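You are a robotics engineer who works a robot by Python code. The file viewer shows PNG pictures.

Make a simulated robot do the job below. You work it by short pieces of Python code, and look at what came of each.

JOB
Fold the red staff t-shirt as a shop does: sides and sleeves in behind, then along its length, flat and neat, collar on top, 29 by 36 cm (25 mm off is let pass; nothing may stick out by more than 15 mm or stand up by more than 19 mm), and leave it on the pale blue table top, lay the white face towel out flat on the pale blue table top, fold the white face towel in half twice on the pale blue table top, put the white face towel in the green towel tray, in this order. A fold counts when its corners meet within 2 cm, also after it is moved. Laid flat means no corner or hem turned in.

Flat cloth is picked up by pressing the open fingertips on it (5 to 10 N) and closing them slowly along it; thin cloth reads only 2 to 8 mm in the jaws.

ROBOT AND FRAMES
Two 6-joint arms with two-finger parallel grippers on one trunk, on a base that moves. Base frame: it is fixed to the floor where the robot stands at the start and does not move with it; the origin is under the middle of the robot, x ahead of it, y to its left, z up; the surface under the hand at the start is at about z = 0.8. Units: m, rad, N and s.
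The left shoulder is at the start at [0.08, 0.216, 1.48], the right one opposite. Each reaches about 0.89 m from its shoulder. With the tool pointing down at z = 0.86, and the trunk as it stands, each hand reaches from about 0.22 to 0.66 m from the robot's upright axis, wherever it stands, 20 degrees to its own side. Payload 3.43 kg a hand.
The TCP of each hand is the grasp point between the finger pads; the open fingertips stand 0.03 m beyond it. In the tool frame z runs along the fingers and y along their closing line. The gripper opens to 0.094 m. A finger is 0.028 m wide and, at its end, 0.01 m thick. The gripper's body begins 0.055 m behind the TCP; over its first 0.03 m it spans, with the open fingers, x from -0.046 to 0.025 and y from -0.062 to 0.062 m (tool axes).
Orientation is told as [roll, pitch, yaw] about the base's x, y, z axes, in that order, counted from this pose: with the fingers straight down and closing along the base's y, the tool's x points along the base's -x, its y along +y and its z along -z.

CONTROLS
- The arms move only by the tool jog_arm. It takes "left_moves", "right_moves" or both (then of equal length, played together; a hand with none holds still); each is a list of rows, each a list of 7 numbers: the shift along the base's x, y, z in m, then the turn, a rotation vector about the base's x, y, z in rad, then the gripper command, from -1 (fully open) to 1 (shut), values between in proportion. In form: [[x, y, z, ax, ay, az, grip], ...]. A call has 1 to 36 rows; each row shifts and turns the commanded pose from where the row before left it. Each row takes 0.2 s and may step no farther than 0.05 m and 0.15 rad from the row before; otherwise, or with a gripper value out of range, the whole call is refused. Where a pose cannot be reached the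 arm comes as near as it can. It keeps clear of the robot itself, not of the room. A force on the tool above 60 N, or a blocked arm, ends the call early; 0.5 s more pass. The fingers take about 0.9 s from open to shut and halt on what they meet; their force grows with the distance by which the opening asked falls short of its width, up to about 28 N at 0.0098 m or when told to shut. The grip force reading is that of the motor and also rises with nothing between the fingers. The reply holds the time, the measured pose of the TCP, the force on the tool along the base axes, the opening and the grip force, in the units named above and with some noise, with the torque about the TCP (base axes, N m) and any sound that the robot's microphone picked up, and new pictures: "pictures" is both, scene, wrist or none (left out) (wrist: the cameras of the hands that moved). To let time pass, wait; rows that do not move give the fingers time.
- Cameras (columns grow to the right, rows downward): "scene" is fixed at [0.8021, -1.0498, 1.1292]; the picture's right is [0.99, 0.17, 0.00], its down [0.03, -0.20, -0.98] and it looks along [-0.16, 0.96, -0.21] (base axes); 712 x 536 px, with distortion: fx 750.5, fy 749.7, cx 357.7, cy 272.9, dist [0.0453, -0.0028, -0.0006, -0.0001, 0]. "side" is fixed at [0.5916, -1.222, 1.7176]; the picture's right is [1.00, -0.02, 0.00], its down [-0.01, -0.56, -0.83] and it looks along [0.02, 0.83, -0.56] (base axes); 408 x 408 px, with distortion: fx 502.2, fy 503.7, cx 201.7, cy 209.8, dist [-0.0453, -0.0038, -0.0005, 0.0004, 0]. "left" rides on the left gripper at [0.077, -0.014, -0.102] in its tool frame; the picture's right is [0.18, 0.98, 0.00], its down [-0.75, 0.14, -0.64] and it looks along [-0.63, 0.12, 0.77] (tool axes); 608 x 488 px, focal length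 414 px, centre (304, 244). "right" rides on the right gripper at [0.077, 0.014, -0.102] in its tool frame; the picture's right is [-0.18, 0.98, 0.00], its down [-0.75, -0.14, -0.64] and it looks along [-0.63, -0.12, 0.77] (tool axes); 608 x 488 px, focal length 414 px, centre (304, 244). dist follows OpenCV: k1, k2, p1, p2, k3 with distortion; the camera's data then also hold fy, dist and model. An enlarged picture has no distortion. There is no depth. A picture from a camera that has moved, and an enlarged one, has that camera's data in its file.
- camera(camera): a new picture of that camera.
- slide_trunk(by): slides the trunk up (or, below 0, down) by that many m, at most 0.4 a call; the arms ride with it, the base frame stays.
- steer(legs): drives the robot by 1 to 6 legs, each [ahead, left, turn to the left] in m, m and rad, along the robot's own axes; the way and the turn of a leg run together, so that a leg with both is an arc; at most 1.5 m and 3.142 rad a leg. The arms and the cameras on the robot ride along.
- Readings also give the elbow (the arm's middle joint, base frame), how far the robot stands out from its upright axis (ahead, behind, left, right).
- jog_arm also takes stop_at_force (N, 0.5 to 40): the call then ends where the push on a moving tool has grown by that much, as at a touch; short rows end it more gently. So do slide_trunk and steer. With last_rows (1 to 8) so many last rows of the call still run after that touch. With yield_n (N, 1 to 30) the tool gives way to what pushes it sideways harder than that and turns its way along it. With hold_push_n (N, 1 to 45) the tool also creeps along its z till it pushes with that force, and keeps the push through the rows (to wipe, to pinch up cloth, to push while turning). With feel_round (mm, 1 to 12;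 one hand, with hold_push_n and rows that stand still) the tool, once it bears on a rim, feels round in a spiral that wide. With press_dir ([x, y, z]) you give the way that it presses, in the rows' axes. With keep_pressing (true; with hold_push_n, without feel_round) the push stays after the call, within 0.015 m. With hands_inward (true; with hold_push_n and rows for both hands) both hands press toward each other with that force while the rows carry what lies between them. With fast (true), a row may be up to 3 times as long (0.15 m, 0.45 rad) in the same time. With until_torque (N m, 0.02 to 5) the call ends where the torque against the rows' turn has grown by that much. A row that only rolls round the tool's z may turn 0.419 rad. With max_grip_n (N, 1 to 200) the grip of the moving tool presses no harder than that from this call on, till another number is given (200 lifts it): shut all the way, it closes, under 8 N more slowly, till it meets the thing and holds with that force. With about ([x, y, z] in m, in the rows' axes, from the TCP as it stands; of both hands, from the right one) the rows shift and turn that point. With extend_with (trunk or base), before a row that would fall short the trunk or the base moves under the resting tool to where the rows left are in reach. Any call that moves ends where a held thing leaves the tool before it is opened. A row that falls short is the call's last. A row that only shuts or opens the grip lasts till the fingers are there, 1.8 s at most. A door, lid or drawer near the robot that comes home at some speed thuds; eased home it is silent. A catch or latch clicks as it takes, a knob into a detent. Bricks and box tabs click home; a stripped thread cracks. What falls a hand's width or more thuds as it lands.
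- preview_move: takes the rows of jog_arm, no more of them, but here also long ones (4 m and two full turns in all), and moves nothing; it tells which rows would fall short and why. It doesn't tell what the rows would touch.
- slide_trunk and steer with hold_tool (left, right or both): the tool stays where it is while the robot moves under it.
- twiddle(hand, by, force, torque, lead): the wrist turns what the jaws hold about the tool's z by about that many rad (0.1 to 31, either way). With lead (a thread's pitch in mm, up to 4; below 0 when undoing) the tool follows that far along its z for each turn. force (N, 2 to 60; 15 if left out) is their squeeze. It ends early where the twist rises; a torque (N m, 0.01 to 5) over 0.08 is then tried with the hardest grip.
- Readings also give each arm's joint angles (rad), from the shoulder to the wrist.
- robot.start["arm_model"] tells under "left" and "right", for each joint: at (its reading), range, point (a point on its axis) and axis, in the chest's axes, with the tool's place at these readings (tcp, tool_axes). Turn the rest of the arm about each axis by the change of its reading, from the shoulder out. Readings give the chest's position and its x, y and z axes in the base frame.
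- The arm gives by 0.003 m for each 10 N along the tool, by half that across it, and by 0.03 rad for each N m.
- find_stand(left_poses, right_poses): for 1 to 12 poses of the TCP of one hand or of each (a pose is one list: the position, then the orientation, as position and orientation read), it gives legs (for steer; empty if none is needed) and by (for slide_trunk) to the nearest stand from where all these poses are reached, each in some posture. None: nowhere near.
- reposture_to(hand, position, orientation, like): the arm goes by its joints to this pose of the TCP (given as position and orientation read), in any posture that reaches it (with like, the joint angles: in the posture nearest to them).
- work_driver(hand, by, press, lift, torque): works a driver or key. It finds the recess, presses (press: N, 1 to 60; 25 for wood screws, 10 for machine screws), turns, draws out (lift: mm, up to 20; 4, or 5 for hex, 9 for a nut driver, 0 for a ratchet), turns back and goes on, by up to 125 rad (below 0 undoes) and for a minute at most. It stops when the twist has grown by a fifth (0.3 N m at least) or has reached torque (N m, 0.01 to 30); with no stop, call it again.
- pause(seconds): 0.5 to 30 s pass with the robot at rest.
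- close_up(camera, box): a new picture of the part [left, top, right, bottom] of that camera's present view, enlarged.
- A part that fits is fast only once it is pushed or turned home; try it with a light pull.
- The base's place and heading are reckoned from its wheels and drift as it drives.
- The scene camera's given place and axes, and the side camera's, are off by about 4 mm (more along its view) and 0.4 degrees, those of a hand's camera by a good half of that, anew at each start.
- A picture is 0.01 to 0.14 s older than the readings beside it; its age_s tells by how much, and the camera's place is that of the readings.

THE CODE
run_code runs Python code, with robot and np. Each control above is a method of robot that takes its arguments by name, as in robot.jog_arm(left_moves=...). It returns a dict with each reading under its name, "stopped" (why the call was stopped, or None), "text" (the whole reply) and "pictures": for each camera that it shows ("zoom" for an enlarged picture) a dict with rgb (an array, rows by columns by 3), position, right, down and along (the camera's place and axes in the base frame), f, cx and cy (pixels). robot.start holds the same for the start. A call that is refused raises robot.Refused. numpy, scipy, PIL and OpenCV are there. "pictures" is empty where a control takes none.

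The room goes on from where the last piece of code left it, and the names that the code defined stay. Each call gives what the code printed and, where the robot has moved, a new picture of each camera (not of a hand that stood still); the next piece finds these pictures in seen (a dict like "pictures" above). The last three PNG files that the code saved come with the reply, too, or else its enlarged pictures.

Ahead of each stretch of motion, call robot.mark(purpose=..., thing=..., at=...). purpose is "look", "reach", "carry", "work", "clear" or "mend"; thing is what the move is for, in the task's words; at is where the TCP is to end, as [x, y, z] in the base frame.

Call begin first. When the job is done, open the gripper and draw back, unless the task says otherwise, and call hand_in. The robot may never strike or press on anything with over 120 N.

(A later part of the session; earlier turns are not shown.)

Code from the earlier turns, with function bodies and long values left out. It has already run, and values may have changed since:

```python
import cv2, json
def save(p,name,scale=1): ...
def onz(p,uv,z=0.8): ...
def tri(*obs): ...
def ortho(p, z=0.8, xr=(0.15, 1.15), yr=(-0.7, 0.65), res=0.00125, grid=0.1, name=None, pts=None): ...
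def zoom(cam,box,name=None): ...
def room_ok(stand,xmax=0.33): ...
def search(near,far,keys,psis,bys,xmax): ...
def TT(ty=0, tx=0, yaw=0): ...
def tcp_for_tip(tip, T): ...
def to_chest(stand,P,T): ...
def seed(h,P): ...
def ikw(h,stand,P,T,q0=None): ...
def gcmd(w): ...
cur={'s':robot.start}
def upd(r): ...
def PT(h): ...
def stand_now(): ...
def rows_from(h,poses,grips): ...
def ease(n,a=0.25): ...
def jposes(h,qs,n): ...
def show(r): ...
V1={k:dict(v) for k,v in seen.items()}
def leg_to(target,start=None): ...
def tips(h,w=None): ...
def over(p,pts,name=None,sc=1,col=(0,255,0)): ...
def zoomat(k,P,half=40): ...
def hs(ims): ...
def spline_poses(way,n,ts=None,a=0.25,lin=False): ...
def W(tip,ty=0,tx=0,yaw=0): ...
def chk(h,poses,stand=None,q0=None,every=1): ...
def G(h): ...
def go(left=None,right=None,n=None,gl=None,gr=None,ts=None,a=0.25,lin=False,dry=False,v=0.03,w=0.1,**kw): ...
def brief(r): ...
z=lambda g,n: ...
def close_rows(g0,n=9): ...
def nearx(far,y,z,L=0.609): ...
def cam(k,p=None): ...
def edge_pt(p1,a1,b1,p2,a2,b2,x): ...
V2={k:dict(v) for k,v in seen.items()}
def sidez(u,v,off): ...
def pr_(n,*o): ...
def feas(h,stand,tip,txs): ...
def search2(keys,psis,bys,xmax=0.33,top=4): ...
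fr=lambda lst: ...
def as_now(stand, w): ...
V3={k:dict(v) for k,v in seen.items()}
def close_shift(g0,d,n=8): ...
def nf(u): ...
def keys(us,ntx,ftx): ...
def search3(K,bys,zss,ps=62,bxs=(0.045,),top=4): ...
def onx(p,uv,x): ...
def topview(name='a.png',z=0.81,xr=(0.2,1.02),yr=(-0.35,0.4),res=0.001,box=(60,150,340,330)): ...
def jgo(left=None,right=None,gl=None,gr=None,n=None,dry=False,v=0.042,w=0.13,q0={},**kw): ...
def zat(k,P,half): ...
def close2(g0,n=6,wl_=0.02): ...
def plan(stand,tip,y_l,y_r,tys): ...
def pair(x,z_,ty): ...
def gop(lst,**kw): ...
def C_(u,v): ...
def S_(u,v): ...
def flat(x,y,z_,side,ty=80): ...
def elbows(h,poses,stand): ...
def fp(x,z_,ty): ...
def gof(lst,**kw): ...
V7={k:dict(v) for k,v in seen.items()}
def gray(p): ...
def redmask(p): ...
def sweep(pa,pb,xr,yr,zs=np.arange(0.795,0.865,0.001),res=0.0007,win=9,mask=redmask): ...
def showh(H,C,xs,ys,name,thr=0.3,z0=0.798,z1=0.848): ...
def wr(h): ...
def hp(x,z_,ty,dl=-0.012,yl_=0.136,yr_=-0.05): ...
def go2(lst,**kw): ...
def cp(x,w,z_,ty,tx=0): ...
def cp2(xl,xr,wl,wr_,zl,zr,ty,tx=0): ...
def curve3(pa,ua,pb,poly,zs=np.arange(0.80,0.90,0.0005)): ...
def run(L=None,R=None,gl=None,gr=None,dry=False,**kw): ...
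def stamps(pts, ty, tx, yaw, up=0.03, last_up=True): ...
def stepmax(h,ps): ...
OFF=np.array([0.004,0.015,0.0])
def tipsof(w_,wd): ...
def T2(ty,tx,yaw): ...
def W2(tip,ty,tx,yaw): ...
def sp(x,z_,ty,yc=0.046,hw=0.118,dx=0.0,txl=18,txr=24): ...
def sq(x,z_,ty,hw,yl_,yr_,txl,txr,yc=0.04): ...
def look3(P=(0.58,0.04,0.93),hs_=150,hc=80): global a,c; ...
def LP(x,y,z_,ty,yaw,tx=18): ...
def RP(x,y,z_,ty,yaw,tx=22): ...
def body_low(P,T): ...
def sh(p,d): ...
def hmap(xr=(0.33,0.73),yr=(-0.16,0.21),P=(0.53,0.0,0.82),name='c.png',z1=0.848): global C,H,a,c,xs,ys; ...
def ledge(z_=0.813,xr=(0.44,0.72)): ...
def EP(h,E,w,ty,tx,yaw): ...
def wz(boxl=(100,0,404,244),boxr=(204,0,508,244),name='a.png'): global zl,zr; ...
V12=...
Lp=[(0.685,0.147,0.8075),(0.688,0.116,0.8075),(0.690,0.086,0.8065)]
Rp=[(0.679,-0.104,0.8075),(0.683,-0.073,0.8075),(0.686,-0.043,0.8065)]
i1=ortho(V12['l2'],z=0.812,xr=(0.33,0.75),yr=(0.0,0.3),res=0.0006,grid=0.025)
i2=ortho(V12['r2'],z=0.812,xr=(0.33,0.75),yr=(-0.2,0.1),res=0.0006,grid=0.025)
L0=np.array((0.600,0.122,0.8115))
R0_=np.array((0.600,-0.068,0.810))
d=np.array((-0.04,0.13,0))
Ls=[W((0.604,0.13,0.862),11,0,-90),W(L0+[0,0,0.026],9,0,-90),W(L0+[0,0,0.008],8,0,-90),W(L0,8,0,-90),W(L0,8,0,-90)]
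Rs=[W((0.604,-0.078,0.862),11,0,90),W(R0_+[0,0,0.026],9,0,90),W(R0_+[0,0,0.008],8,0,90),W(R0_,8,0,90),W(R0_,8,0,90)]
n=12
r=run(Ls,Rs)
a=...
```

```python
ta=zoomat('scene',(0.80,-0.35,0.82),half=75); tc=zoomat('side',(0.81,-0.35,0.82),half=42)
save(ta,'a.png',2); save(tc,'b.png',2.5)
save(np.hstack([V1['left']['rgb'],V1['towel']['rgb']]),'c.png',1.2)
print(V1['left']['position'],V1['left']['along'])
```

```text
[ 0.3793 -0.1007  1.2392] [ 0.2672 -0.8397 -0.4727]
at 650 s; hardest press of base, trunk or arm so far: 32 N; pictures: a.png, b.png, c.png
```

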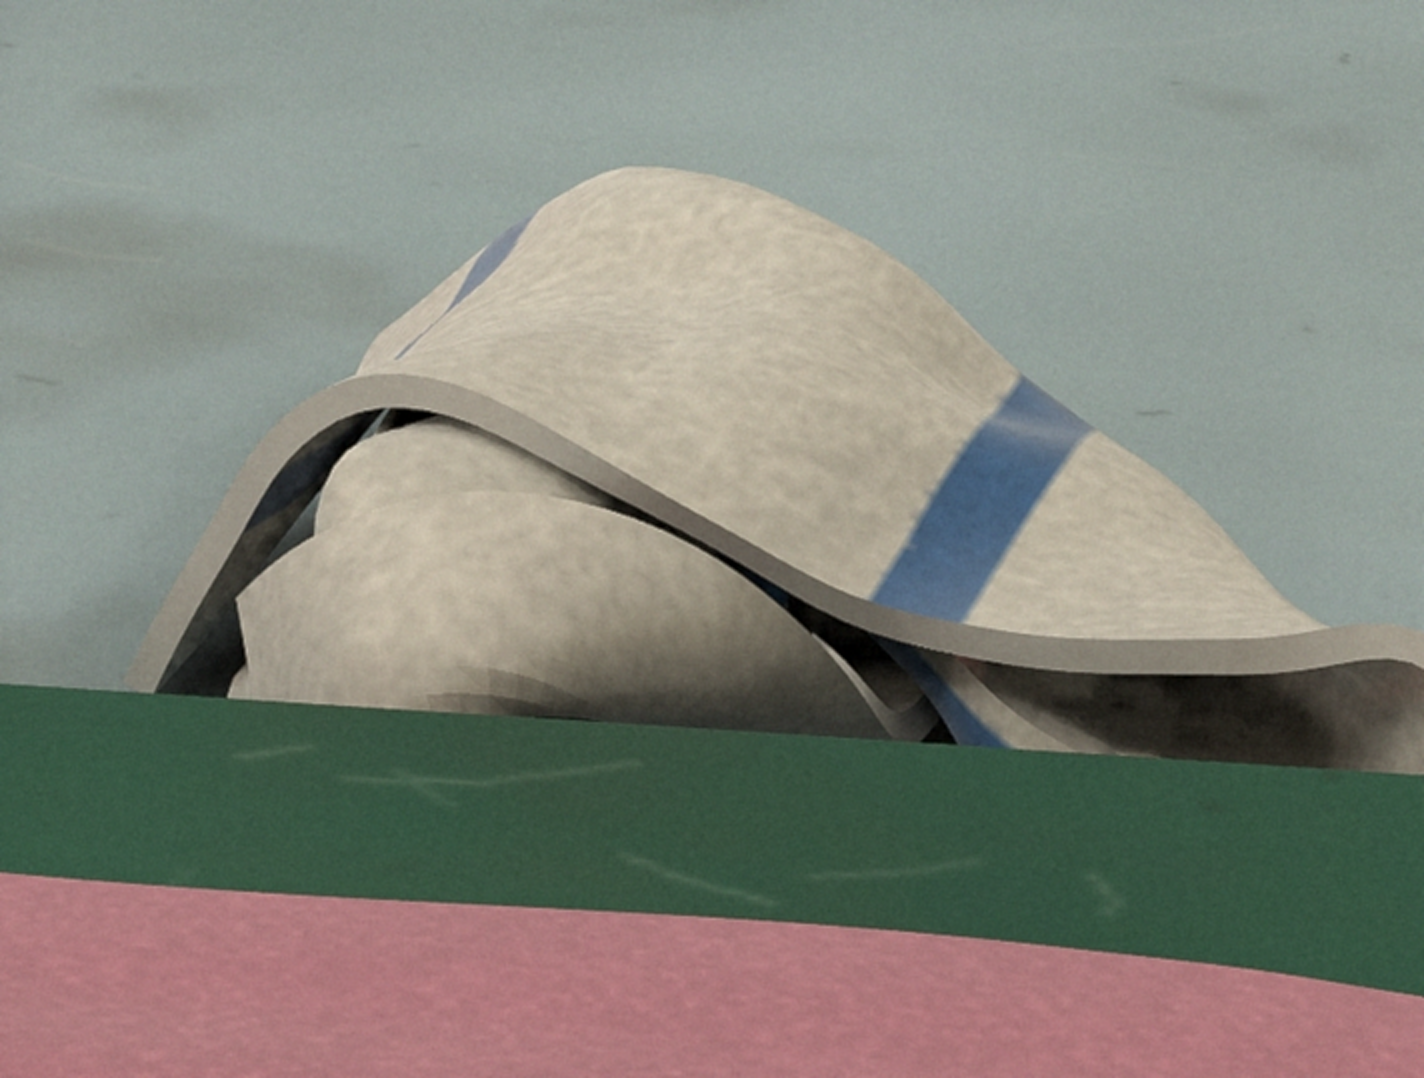

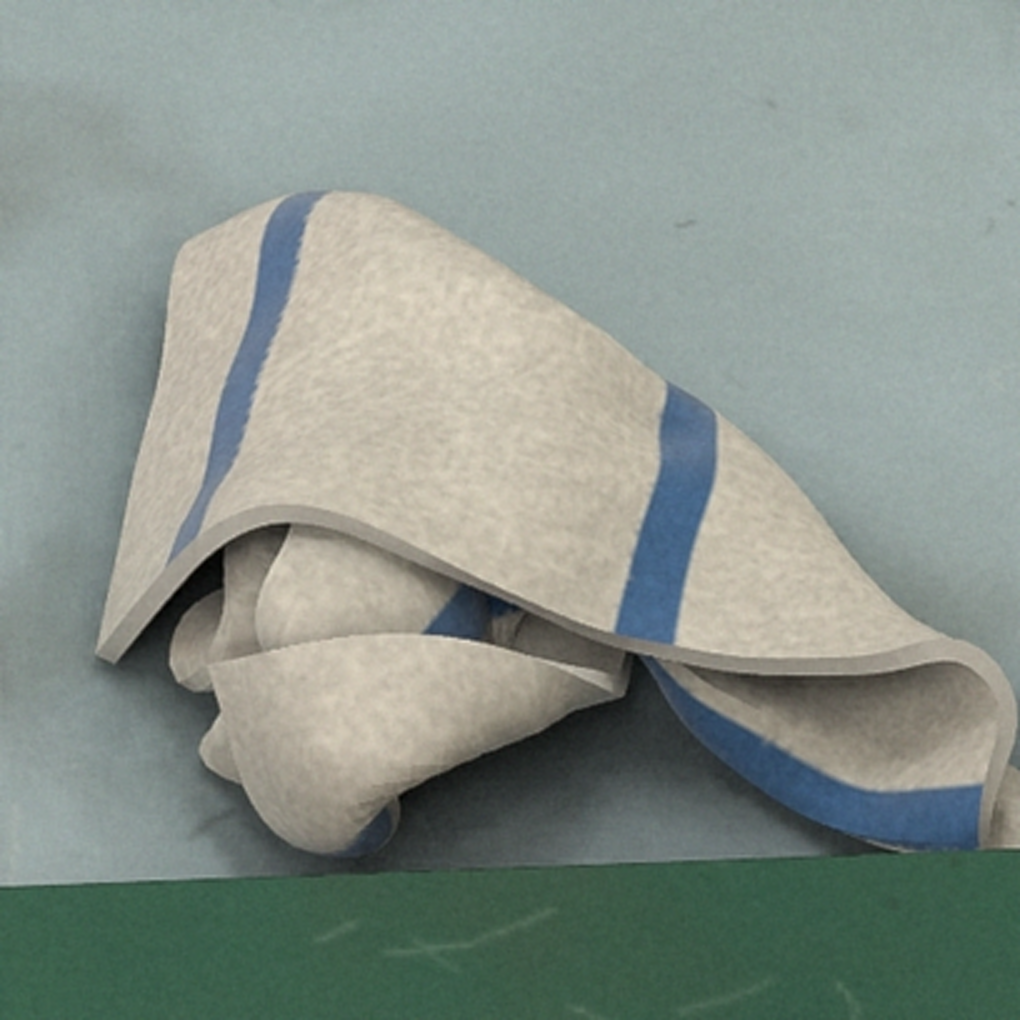

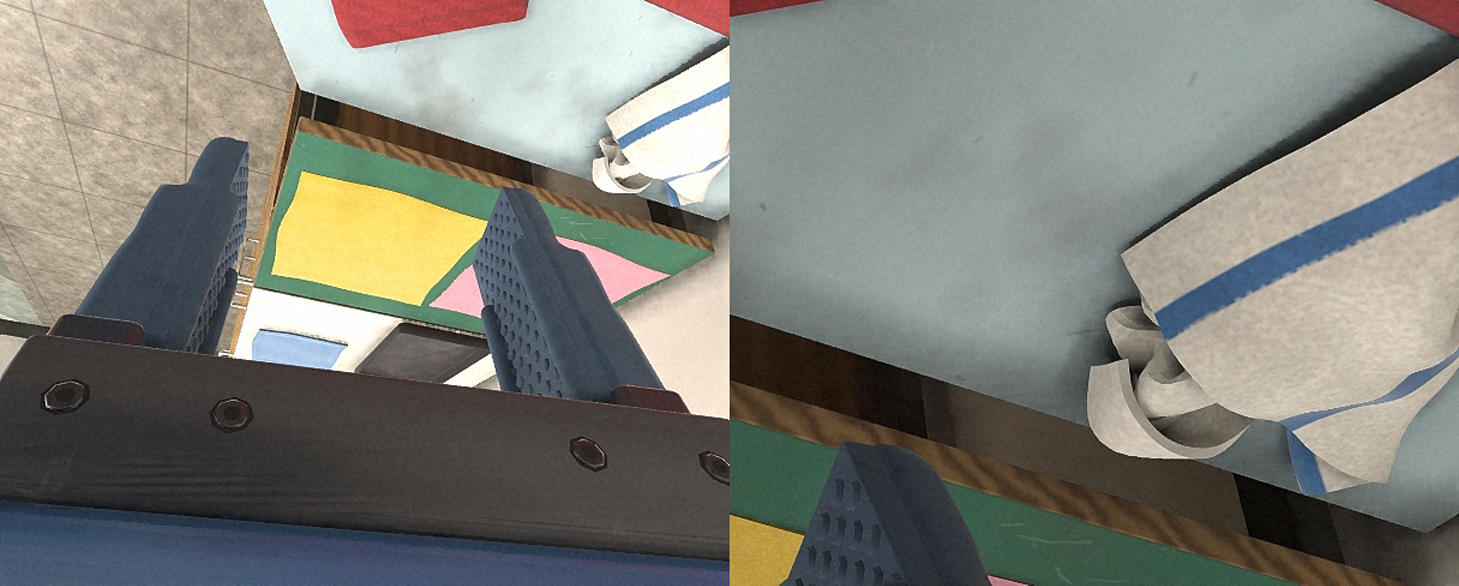

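```python
print({k:v for k,v in cur['s'].items() if k not in ('pictures','text')})
sz=cam('side',zoom('side',(0,230,178,408))); save(sz,'a.png',2)
for u in [(84,335),(60,297),(20,293),(78,370),(60,400)]: print(u,[onz(cam('side'),u,z_).round(3) for z_ in (0.15,0.25)])
im=np.hstack([cv2.resize(np.asarray(V[k]['rgb']).astype(np.uint8),(408,408)) for V,k in [(V2,'side'),(V3,'side'),(V7,'side')]]); save(im,'b.png',1.2)
for V in (V2,V3,V7): print(V['left']['position'],V['right']['position'])
```

```text
{'stopped': None, 'time': 649.6, 'left_position': [0.5502, 0.2523, 0.9049], 'left_orientation': [0.335, 0.005, -1.574], 'left_wrist_force': [1.2, -0.5, 1.3], 'left_ft_torque': [0.2, 0.29, 0.08], 'left_gripper_width': 0.0157, 'left_gripper_force': 0.1, 'left_joint angles': [-0.023, 0.168, 0.0, 2.046, -0.012, -1.876, -1.56], 'left_elbow': [0.205, 0.257, 0.939], 'right_position': [0.5501, 0.0625, 0.9031], 'right_orientation': [-0.34, 0.005, 1.565], 'right_wrist_force': [-0.7, 0.9, -1.6], 'right_ft_torque': [-0.17, -0.28, 0.18], 'right_gripper_width': 0.0095, 'right_gripper_force': 0.0, 'right_joint angles': [-0.564, 0.326, 0.0, 1.808, -0.194, -1.841, -1.077], 'right_elbow': [0.238, -0.091, 0.959], "left joints allow a turn about the tool's z of": [1.396, -4.538], "right joints allow a turn about the tool's z of": [4.014, -1.92], 'trunk travel left (down, up)': [-0.621, 0.219], 'robot x, y, heading': [0.0291, 0.0399, 0.007], 'stands out': [0.55, 0.39, 0.34, 0.36], 'chest position': [0.0306, 0.0428, 1.2899], 'chest axes': [[1.0, 0.0039, -0.001], [-0.0039, 1.0, -0.0002], [0.001, 0.0002, 1.0]], 'hardest press of base, trunk or arm so far': '32 N', 'stops so far': 1}
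(84, 335) [array([0.147, 0.195, 0.15 ]), array([0.175, 0.105, 0.25 ])]
(60, 297) [array([0.003, 0.417, 0.15 ]), array([0.041, 0.313, 0.25 ])]
(20, 293) [array([-0.183,  0.445,  0.15 ]), array([-0.134,  0.34 ,  0.25 ])]
(78, 370) [array([0.153, 0.021, 0.15 ]), array([ 0.181, -0.057,  0.25 ])]
(60, 400) [array([ 0.111, -0.11 ,  0.15 ]), array([ 0.142, -0.18 ,  0.25 ])]
[ 0.2119 -0.1852  0.9602] [ 0.8043 -0.1641  0.9717]
[0.2144 0.0421 0.9402] [0.7631 0.0829 0.9782]
[0.791  0.216  1.0432] [ 0.7893 -0.0999  1.0428]
at 650 s; hardest press of base, trunk or arm so far: 32 N; pictures: a.png, b.png
```

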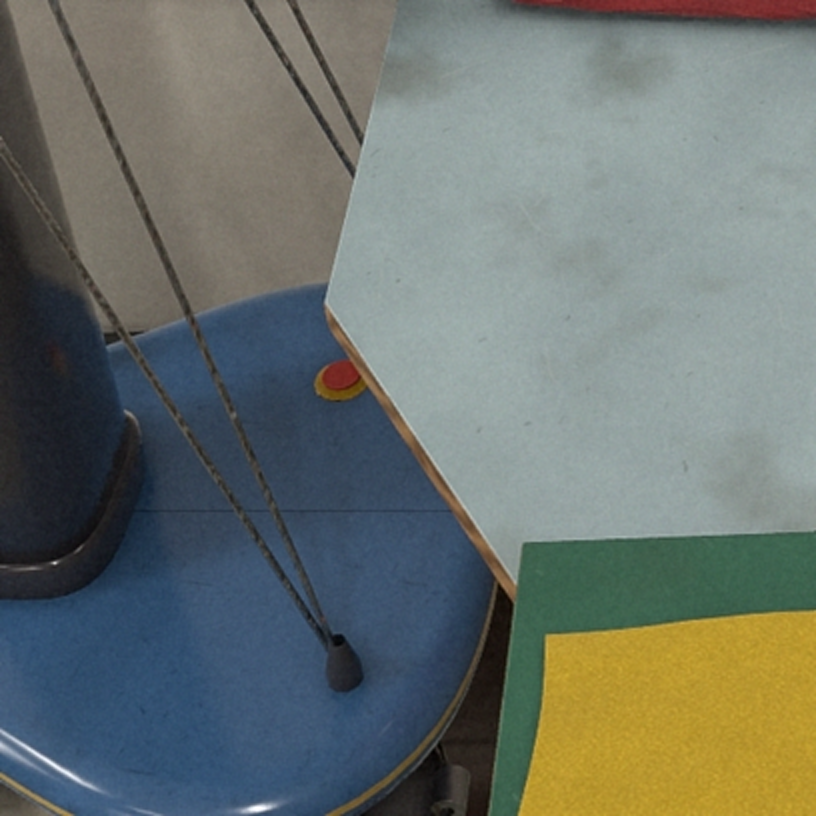

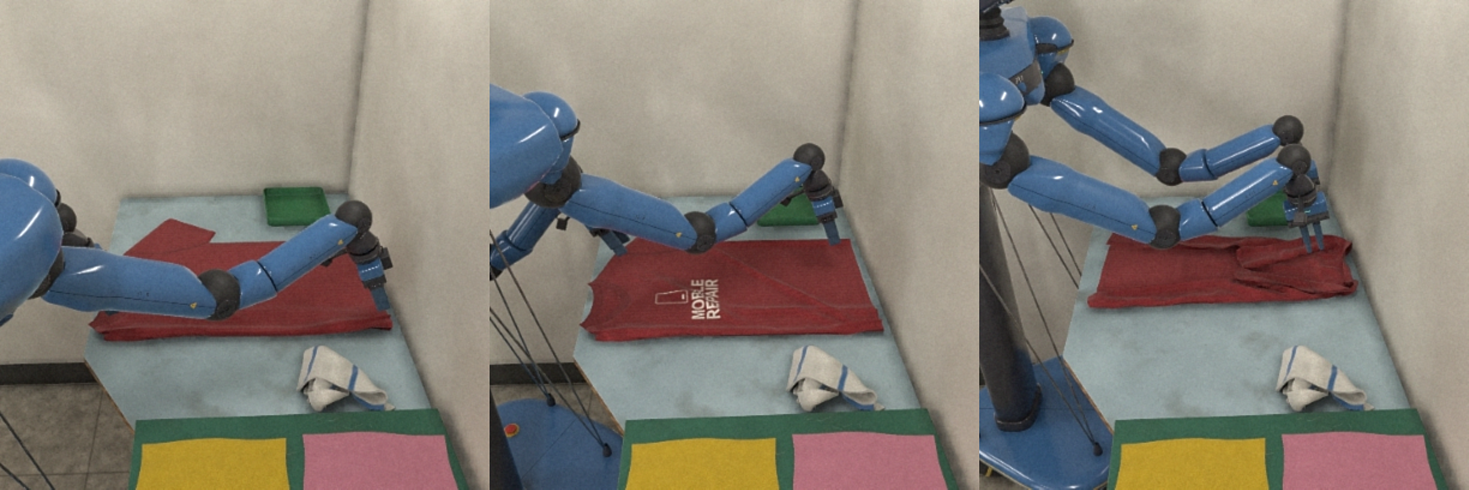

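```python
robot.mark(purpose='reach',thing='white face towel',at=[0.72,-0.37,0.88])
r=upd(robot.steer(legs=[[0.058,-0.265,-0.004]])); brief(r); print(r['robot x, y, heading'])
if r and not r['stopped']:
    T1={'l0':wr('left')}
    r=go(left=[W((0.635,-0.13,0.905),24,-6,-70),W((0.665,-0.27,0.905),25,-12,-60)],right=[W((0.70,-0.31,0.925),22,0,55),W((0.85,-0.42,0.925),25,0,10)],gl=gcmd(0.04),gr=gcmd(0.04),v=0.035,w=0.13); brief(r)
    if r:
        T1['l1']=wr('left'); T1['r1']=wr('right')
        save(T1['l1'],'a.png',2); save(T1['r1'],'b.png',2)
```

```text
t 652.1 stopped None chest [0.0889, -0.2169, 1.2899]
  left tip [ 0.618  -0.0057  0.877 ] ori [0.335, 0.002, -1.571] F [0.5, -0.4, -1.9] w 0.0157 gf 0.0
  right tip [ 0.6184 -0.196   0.8755] ori [-0.34, 0.004, 1.567] F [-0.6, 1.8, -1.6] w 0.0095 gf 0.1
[0.0879, -0.2171, 0.013]
t 655.7 stopped None chest [0.089, -0.2169, 1.2899]
  left tip [ 0.665  -0.2698  0.905 ] ori [0.283, -0.398, -1.054] F [0.7, 0.9, -0.1] w 0.0397 gf 0.1
  right tip [ 0.8505 -0.4199  0.9249] ori [-0.082, -0.426, 0.197] F [0.0, 2.9, -0.1] w 0.0405 gf 0.1
at 656 s; hardest press of base, trunk or arm so far: 32 N; pictures: scene, right, left, side, a.png, b.png
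```

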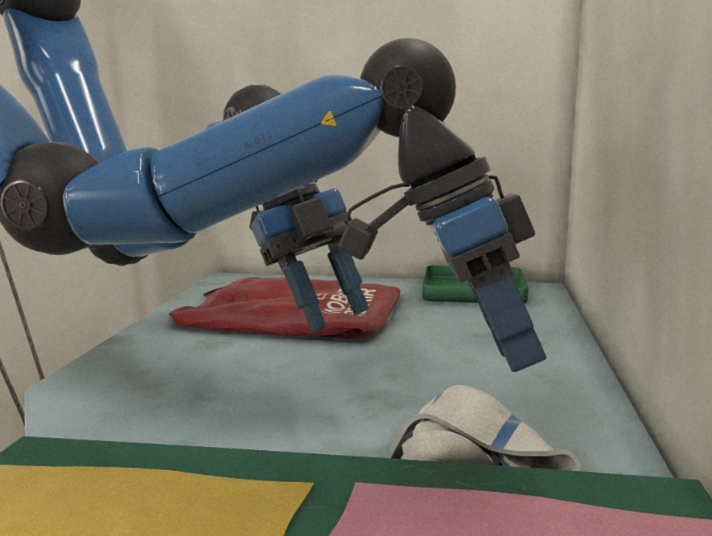

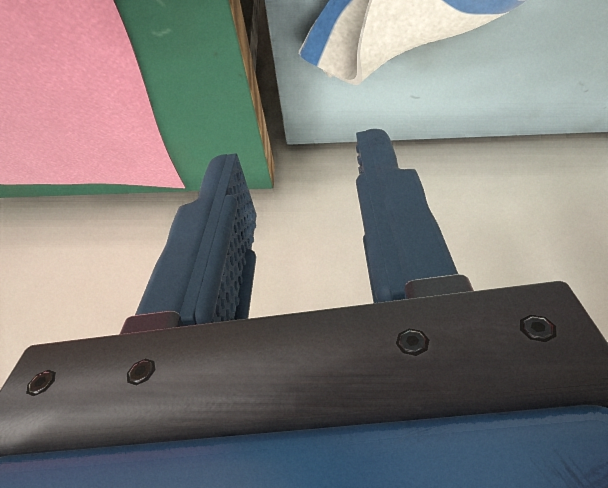

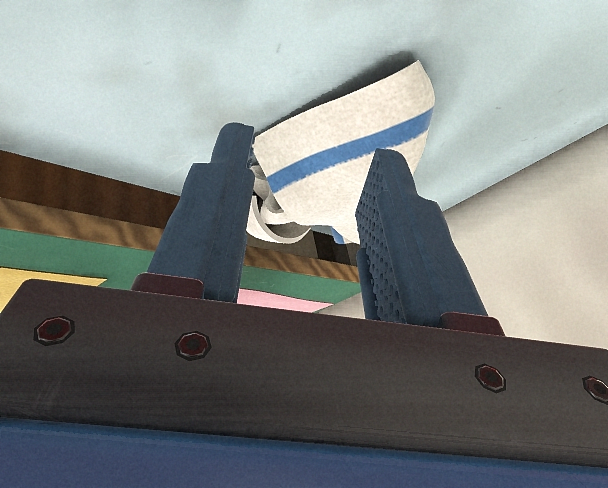

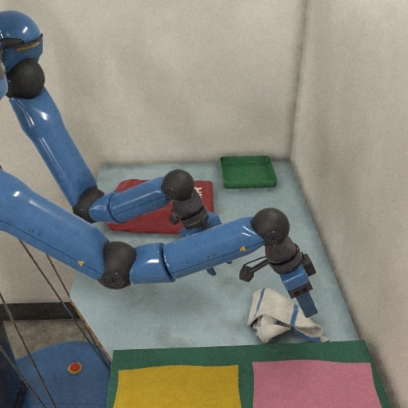

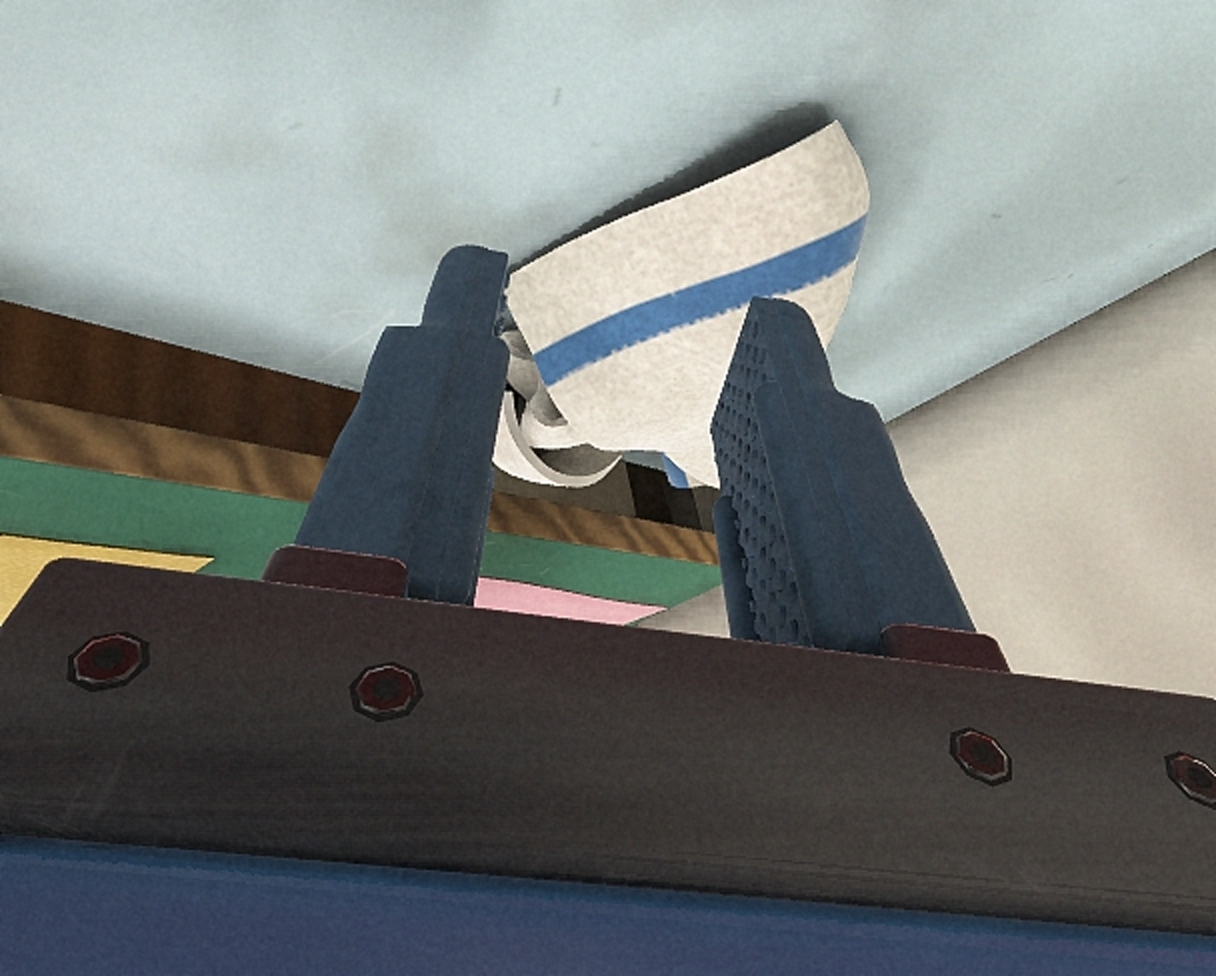

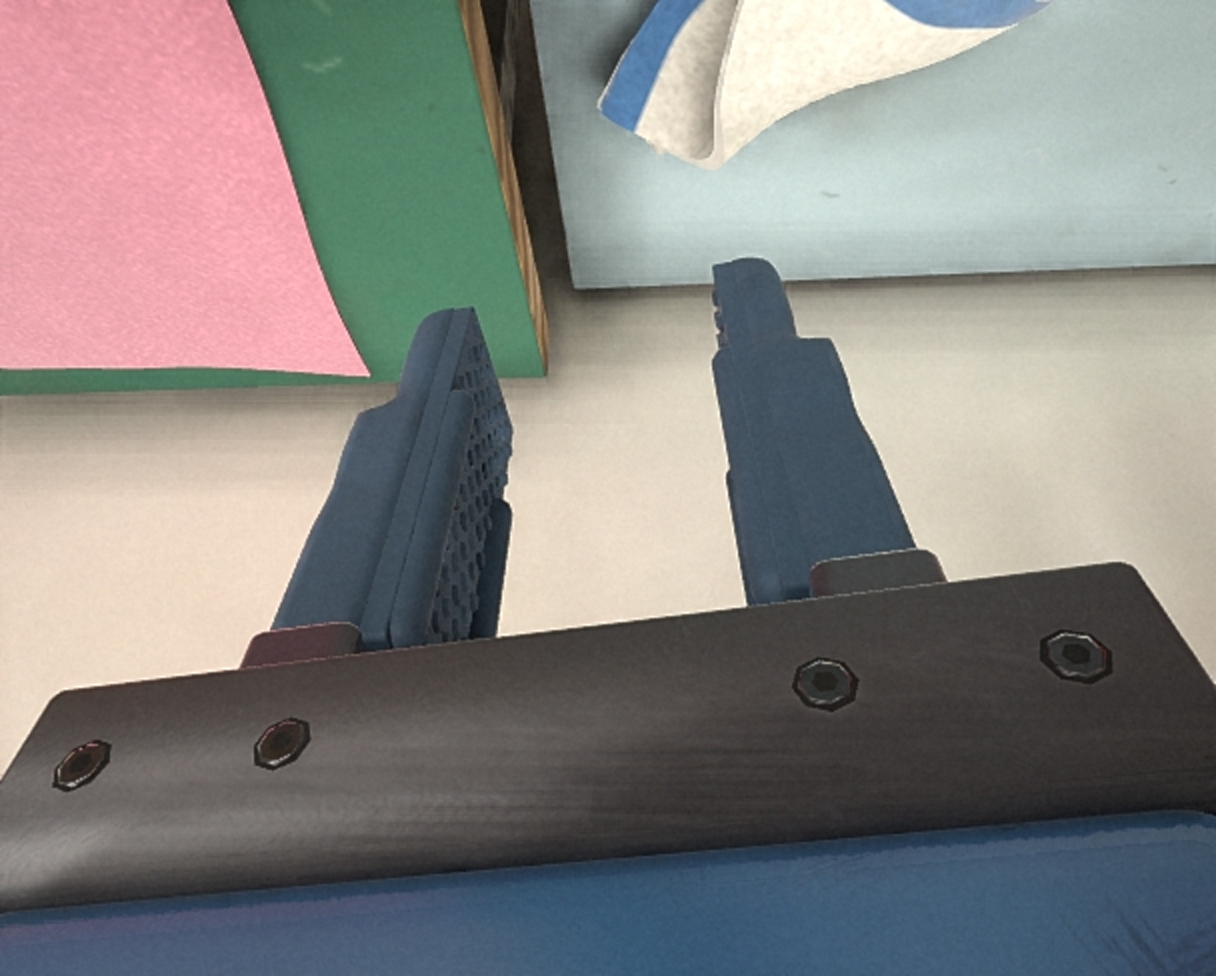

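```python
zr=zoom('right',(270,0,430,128)); zl=zoom('left',(220,40,460,260)); save(np.hstack([zl['rgb'],zr['rgb']]),'a.png',1.25); T1['zr']=zr; T1['zl']=zl
ta=zoomat('scene',(0.77,-0.35,0.87),half=120); tc=zoomat('side',(0.79,-0.35,0.86),half=60)
over(ta,tips('right')+tips('left'),'b.png',2); over(tc,tips('right')+tips('left'),'c.png',3)
print(OFF)
```

```text
[0.004 0.015 0.   ]
at 656 s; hardest press of base, trunk or arm so far: 32 N; pictures: a.png, b.png, c.png
```

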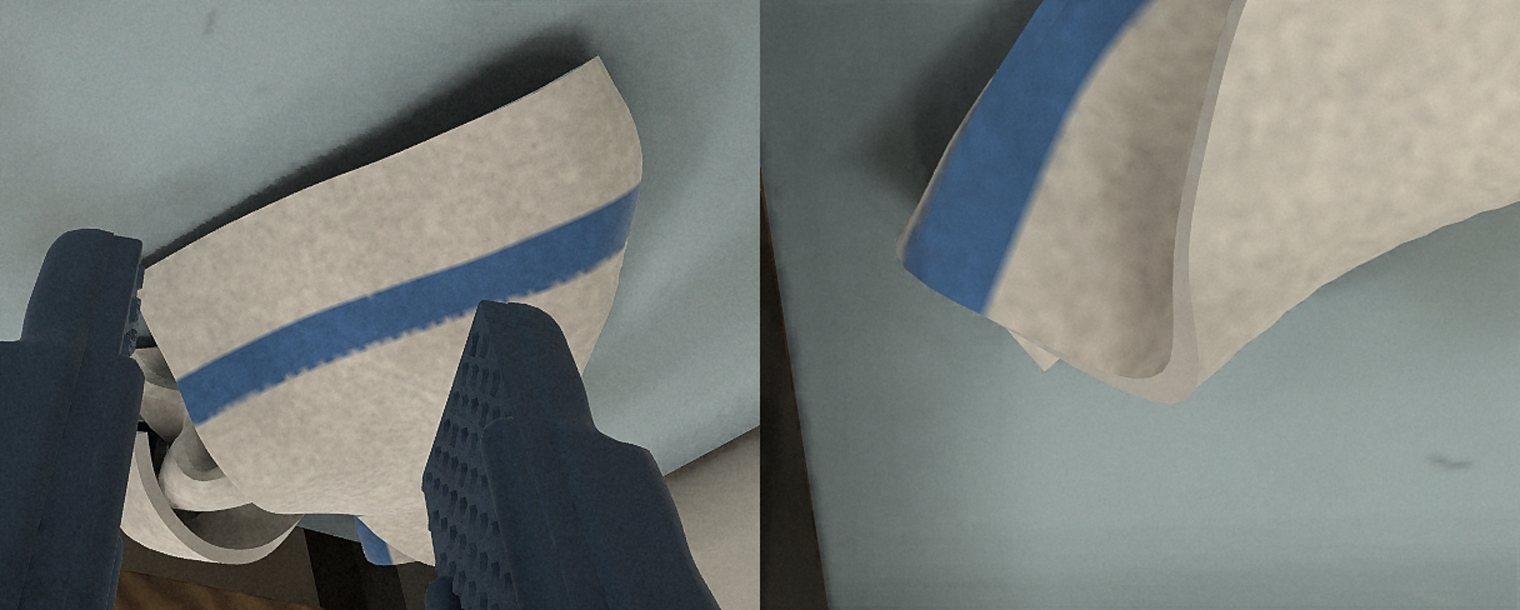

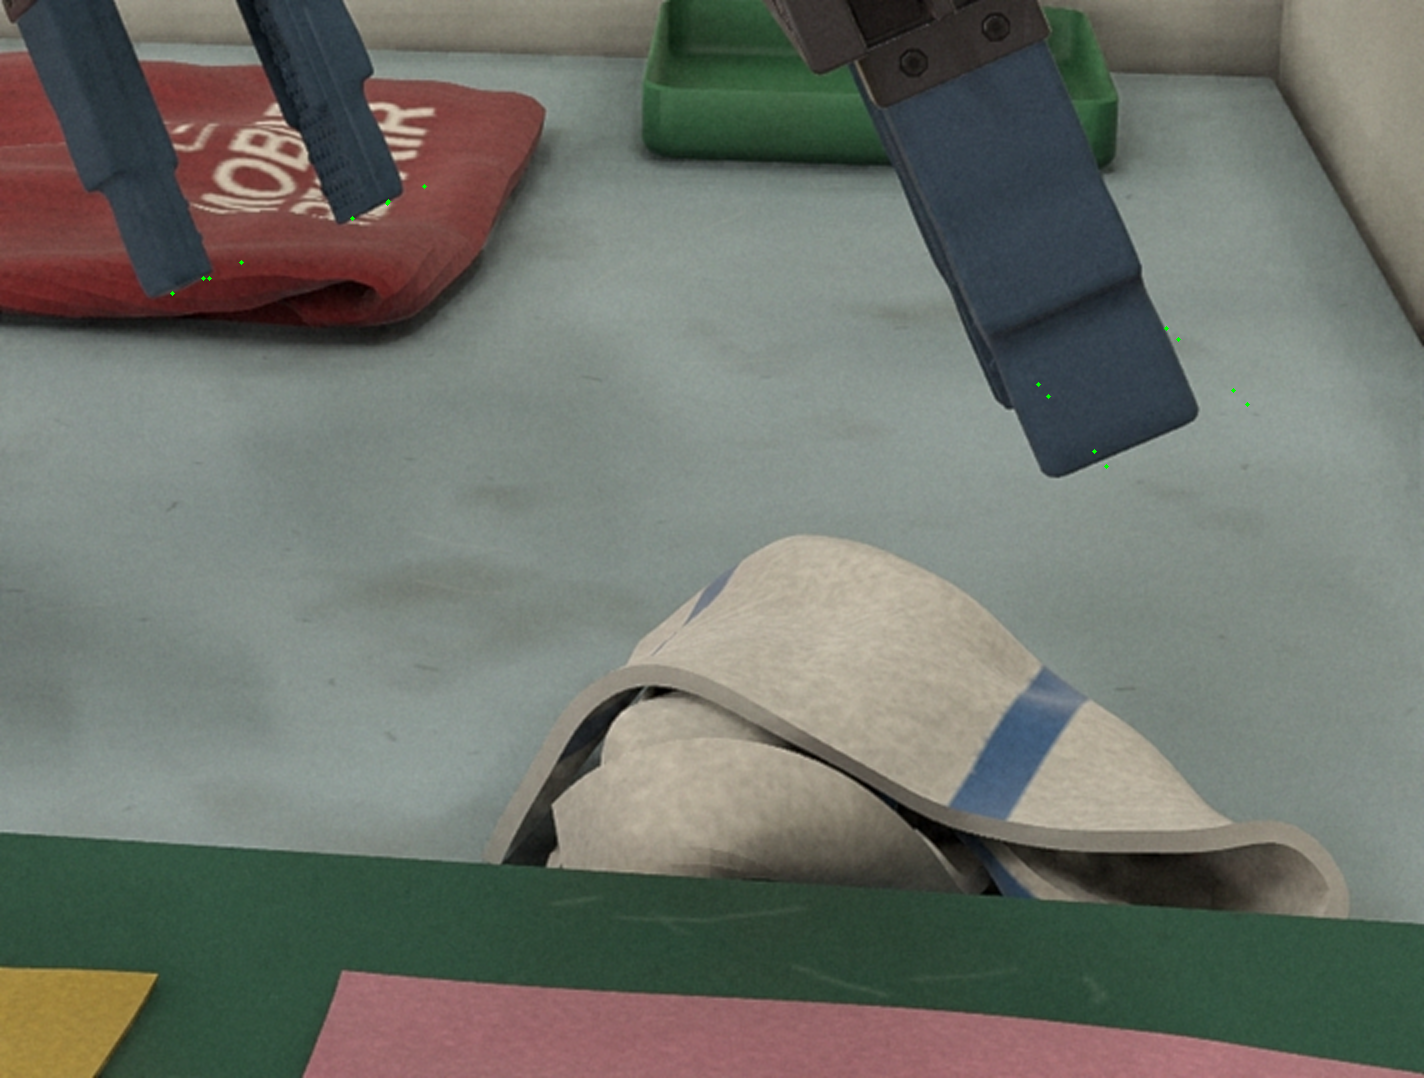

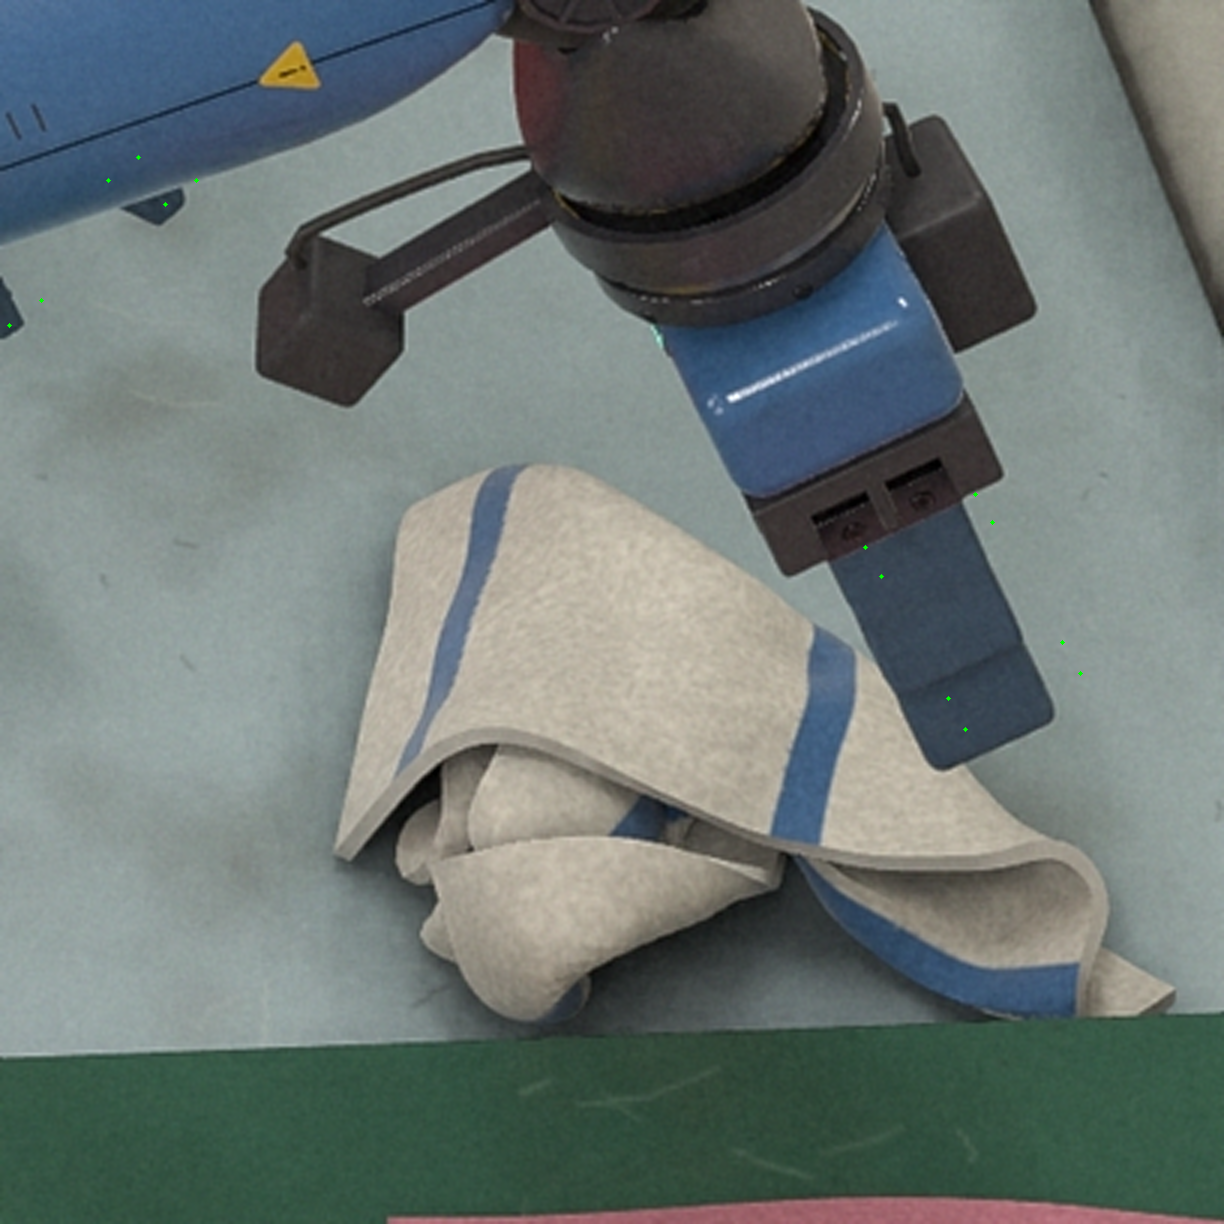

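```python
tp=tips('right'); 
ob=[tri((ta,np.array(u1)/2),(tc,np.array(u2)/3)) for u1,u2 in [((1045,481),(935,776)),((1202,416),(1059,718))]]
print([ (o[0].round(4),np.round(o[1],1)) for o in ob])
outer=[q for q in tp if q[1]<-0.44]; print(np.round(outer,4))
mid=(ob[0][0]+ob[1][0])/2; true=np.mean(sorted(tp,key=lambda q:q[1])[:2],0); print(true-mid)
P,T=PT('right'); w_=cur['s']['right_gripper_width']; u=T[:,1]*np.sign(-T[1,1]); true=P+0.03*T[:,2]+u*(w_/2+0.008); print(true-mid)
```

```text
[(array([ 0.833 , -0.4679,  0.9295]), array([2.4, 1.3])), (array([ 0.8589, -0.4629,  0.9408]), array([1.6, 0.9]))]
[[ 0.8417 -0.4422  0.9264]
 [ 0.8674 -0.4473  0.9383]
 [ 0.8433 -0.4521  0.9272]]
[ 0.00940405  0.01575326 -0.00241119]
[ 0.0090803   0.01772124 -0.00256037]
at 656 s; hardest press of base, trunk or arm so far: 32 N; pictures: none, as the robot has not moved
```

```python
OFF=OFF+np.array([0.009,0.014,0])
ta=zoomat('scene',(0.77,-0.35,0.83),half=60); tc=zoomat('side',(0.775,-0.33,0.82),half=34)
save(ta,'a.png',2); save(tc,'b.png',3); save(zl,'c.png',2)
print(np.round(onz(T1['l1'],(255,135),0.801),4))
```

```text
[ 0.7319 -0.3555  0.801 ]
at 656 s; hardest press of base, trunk or arm so far: 32 N; pictures: a.png, b.png, c.png
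```

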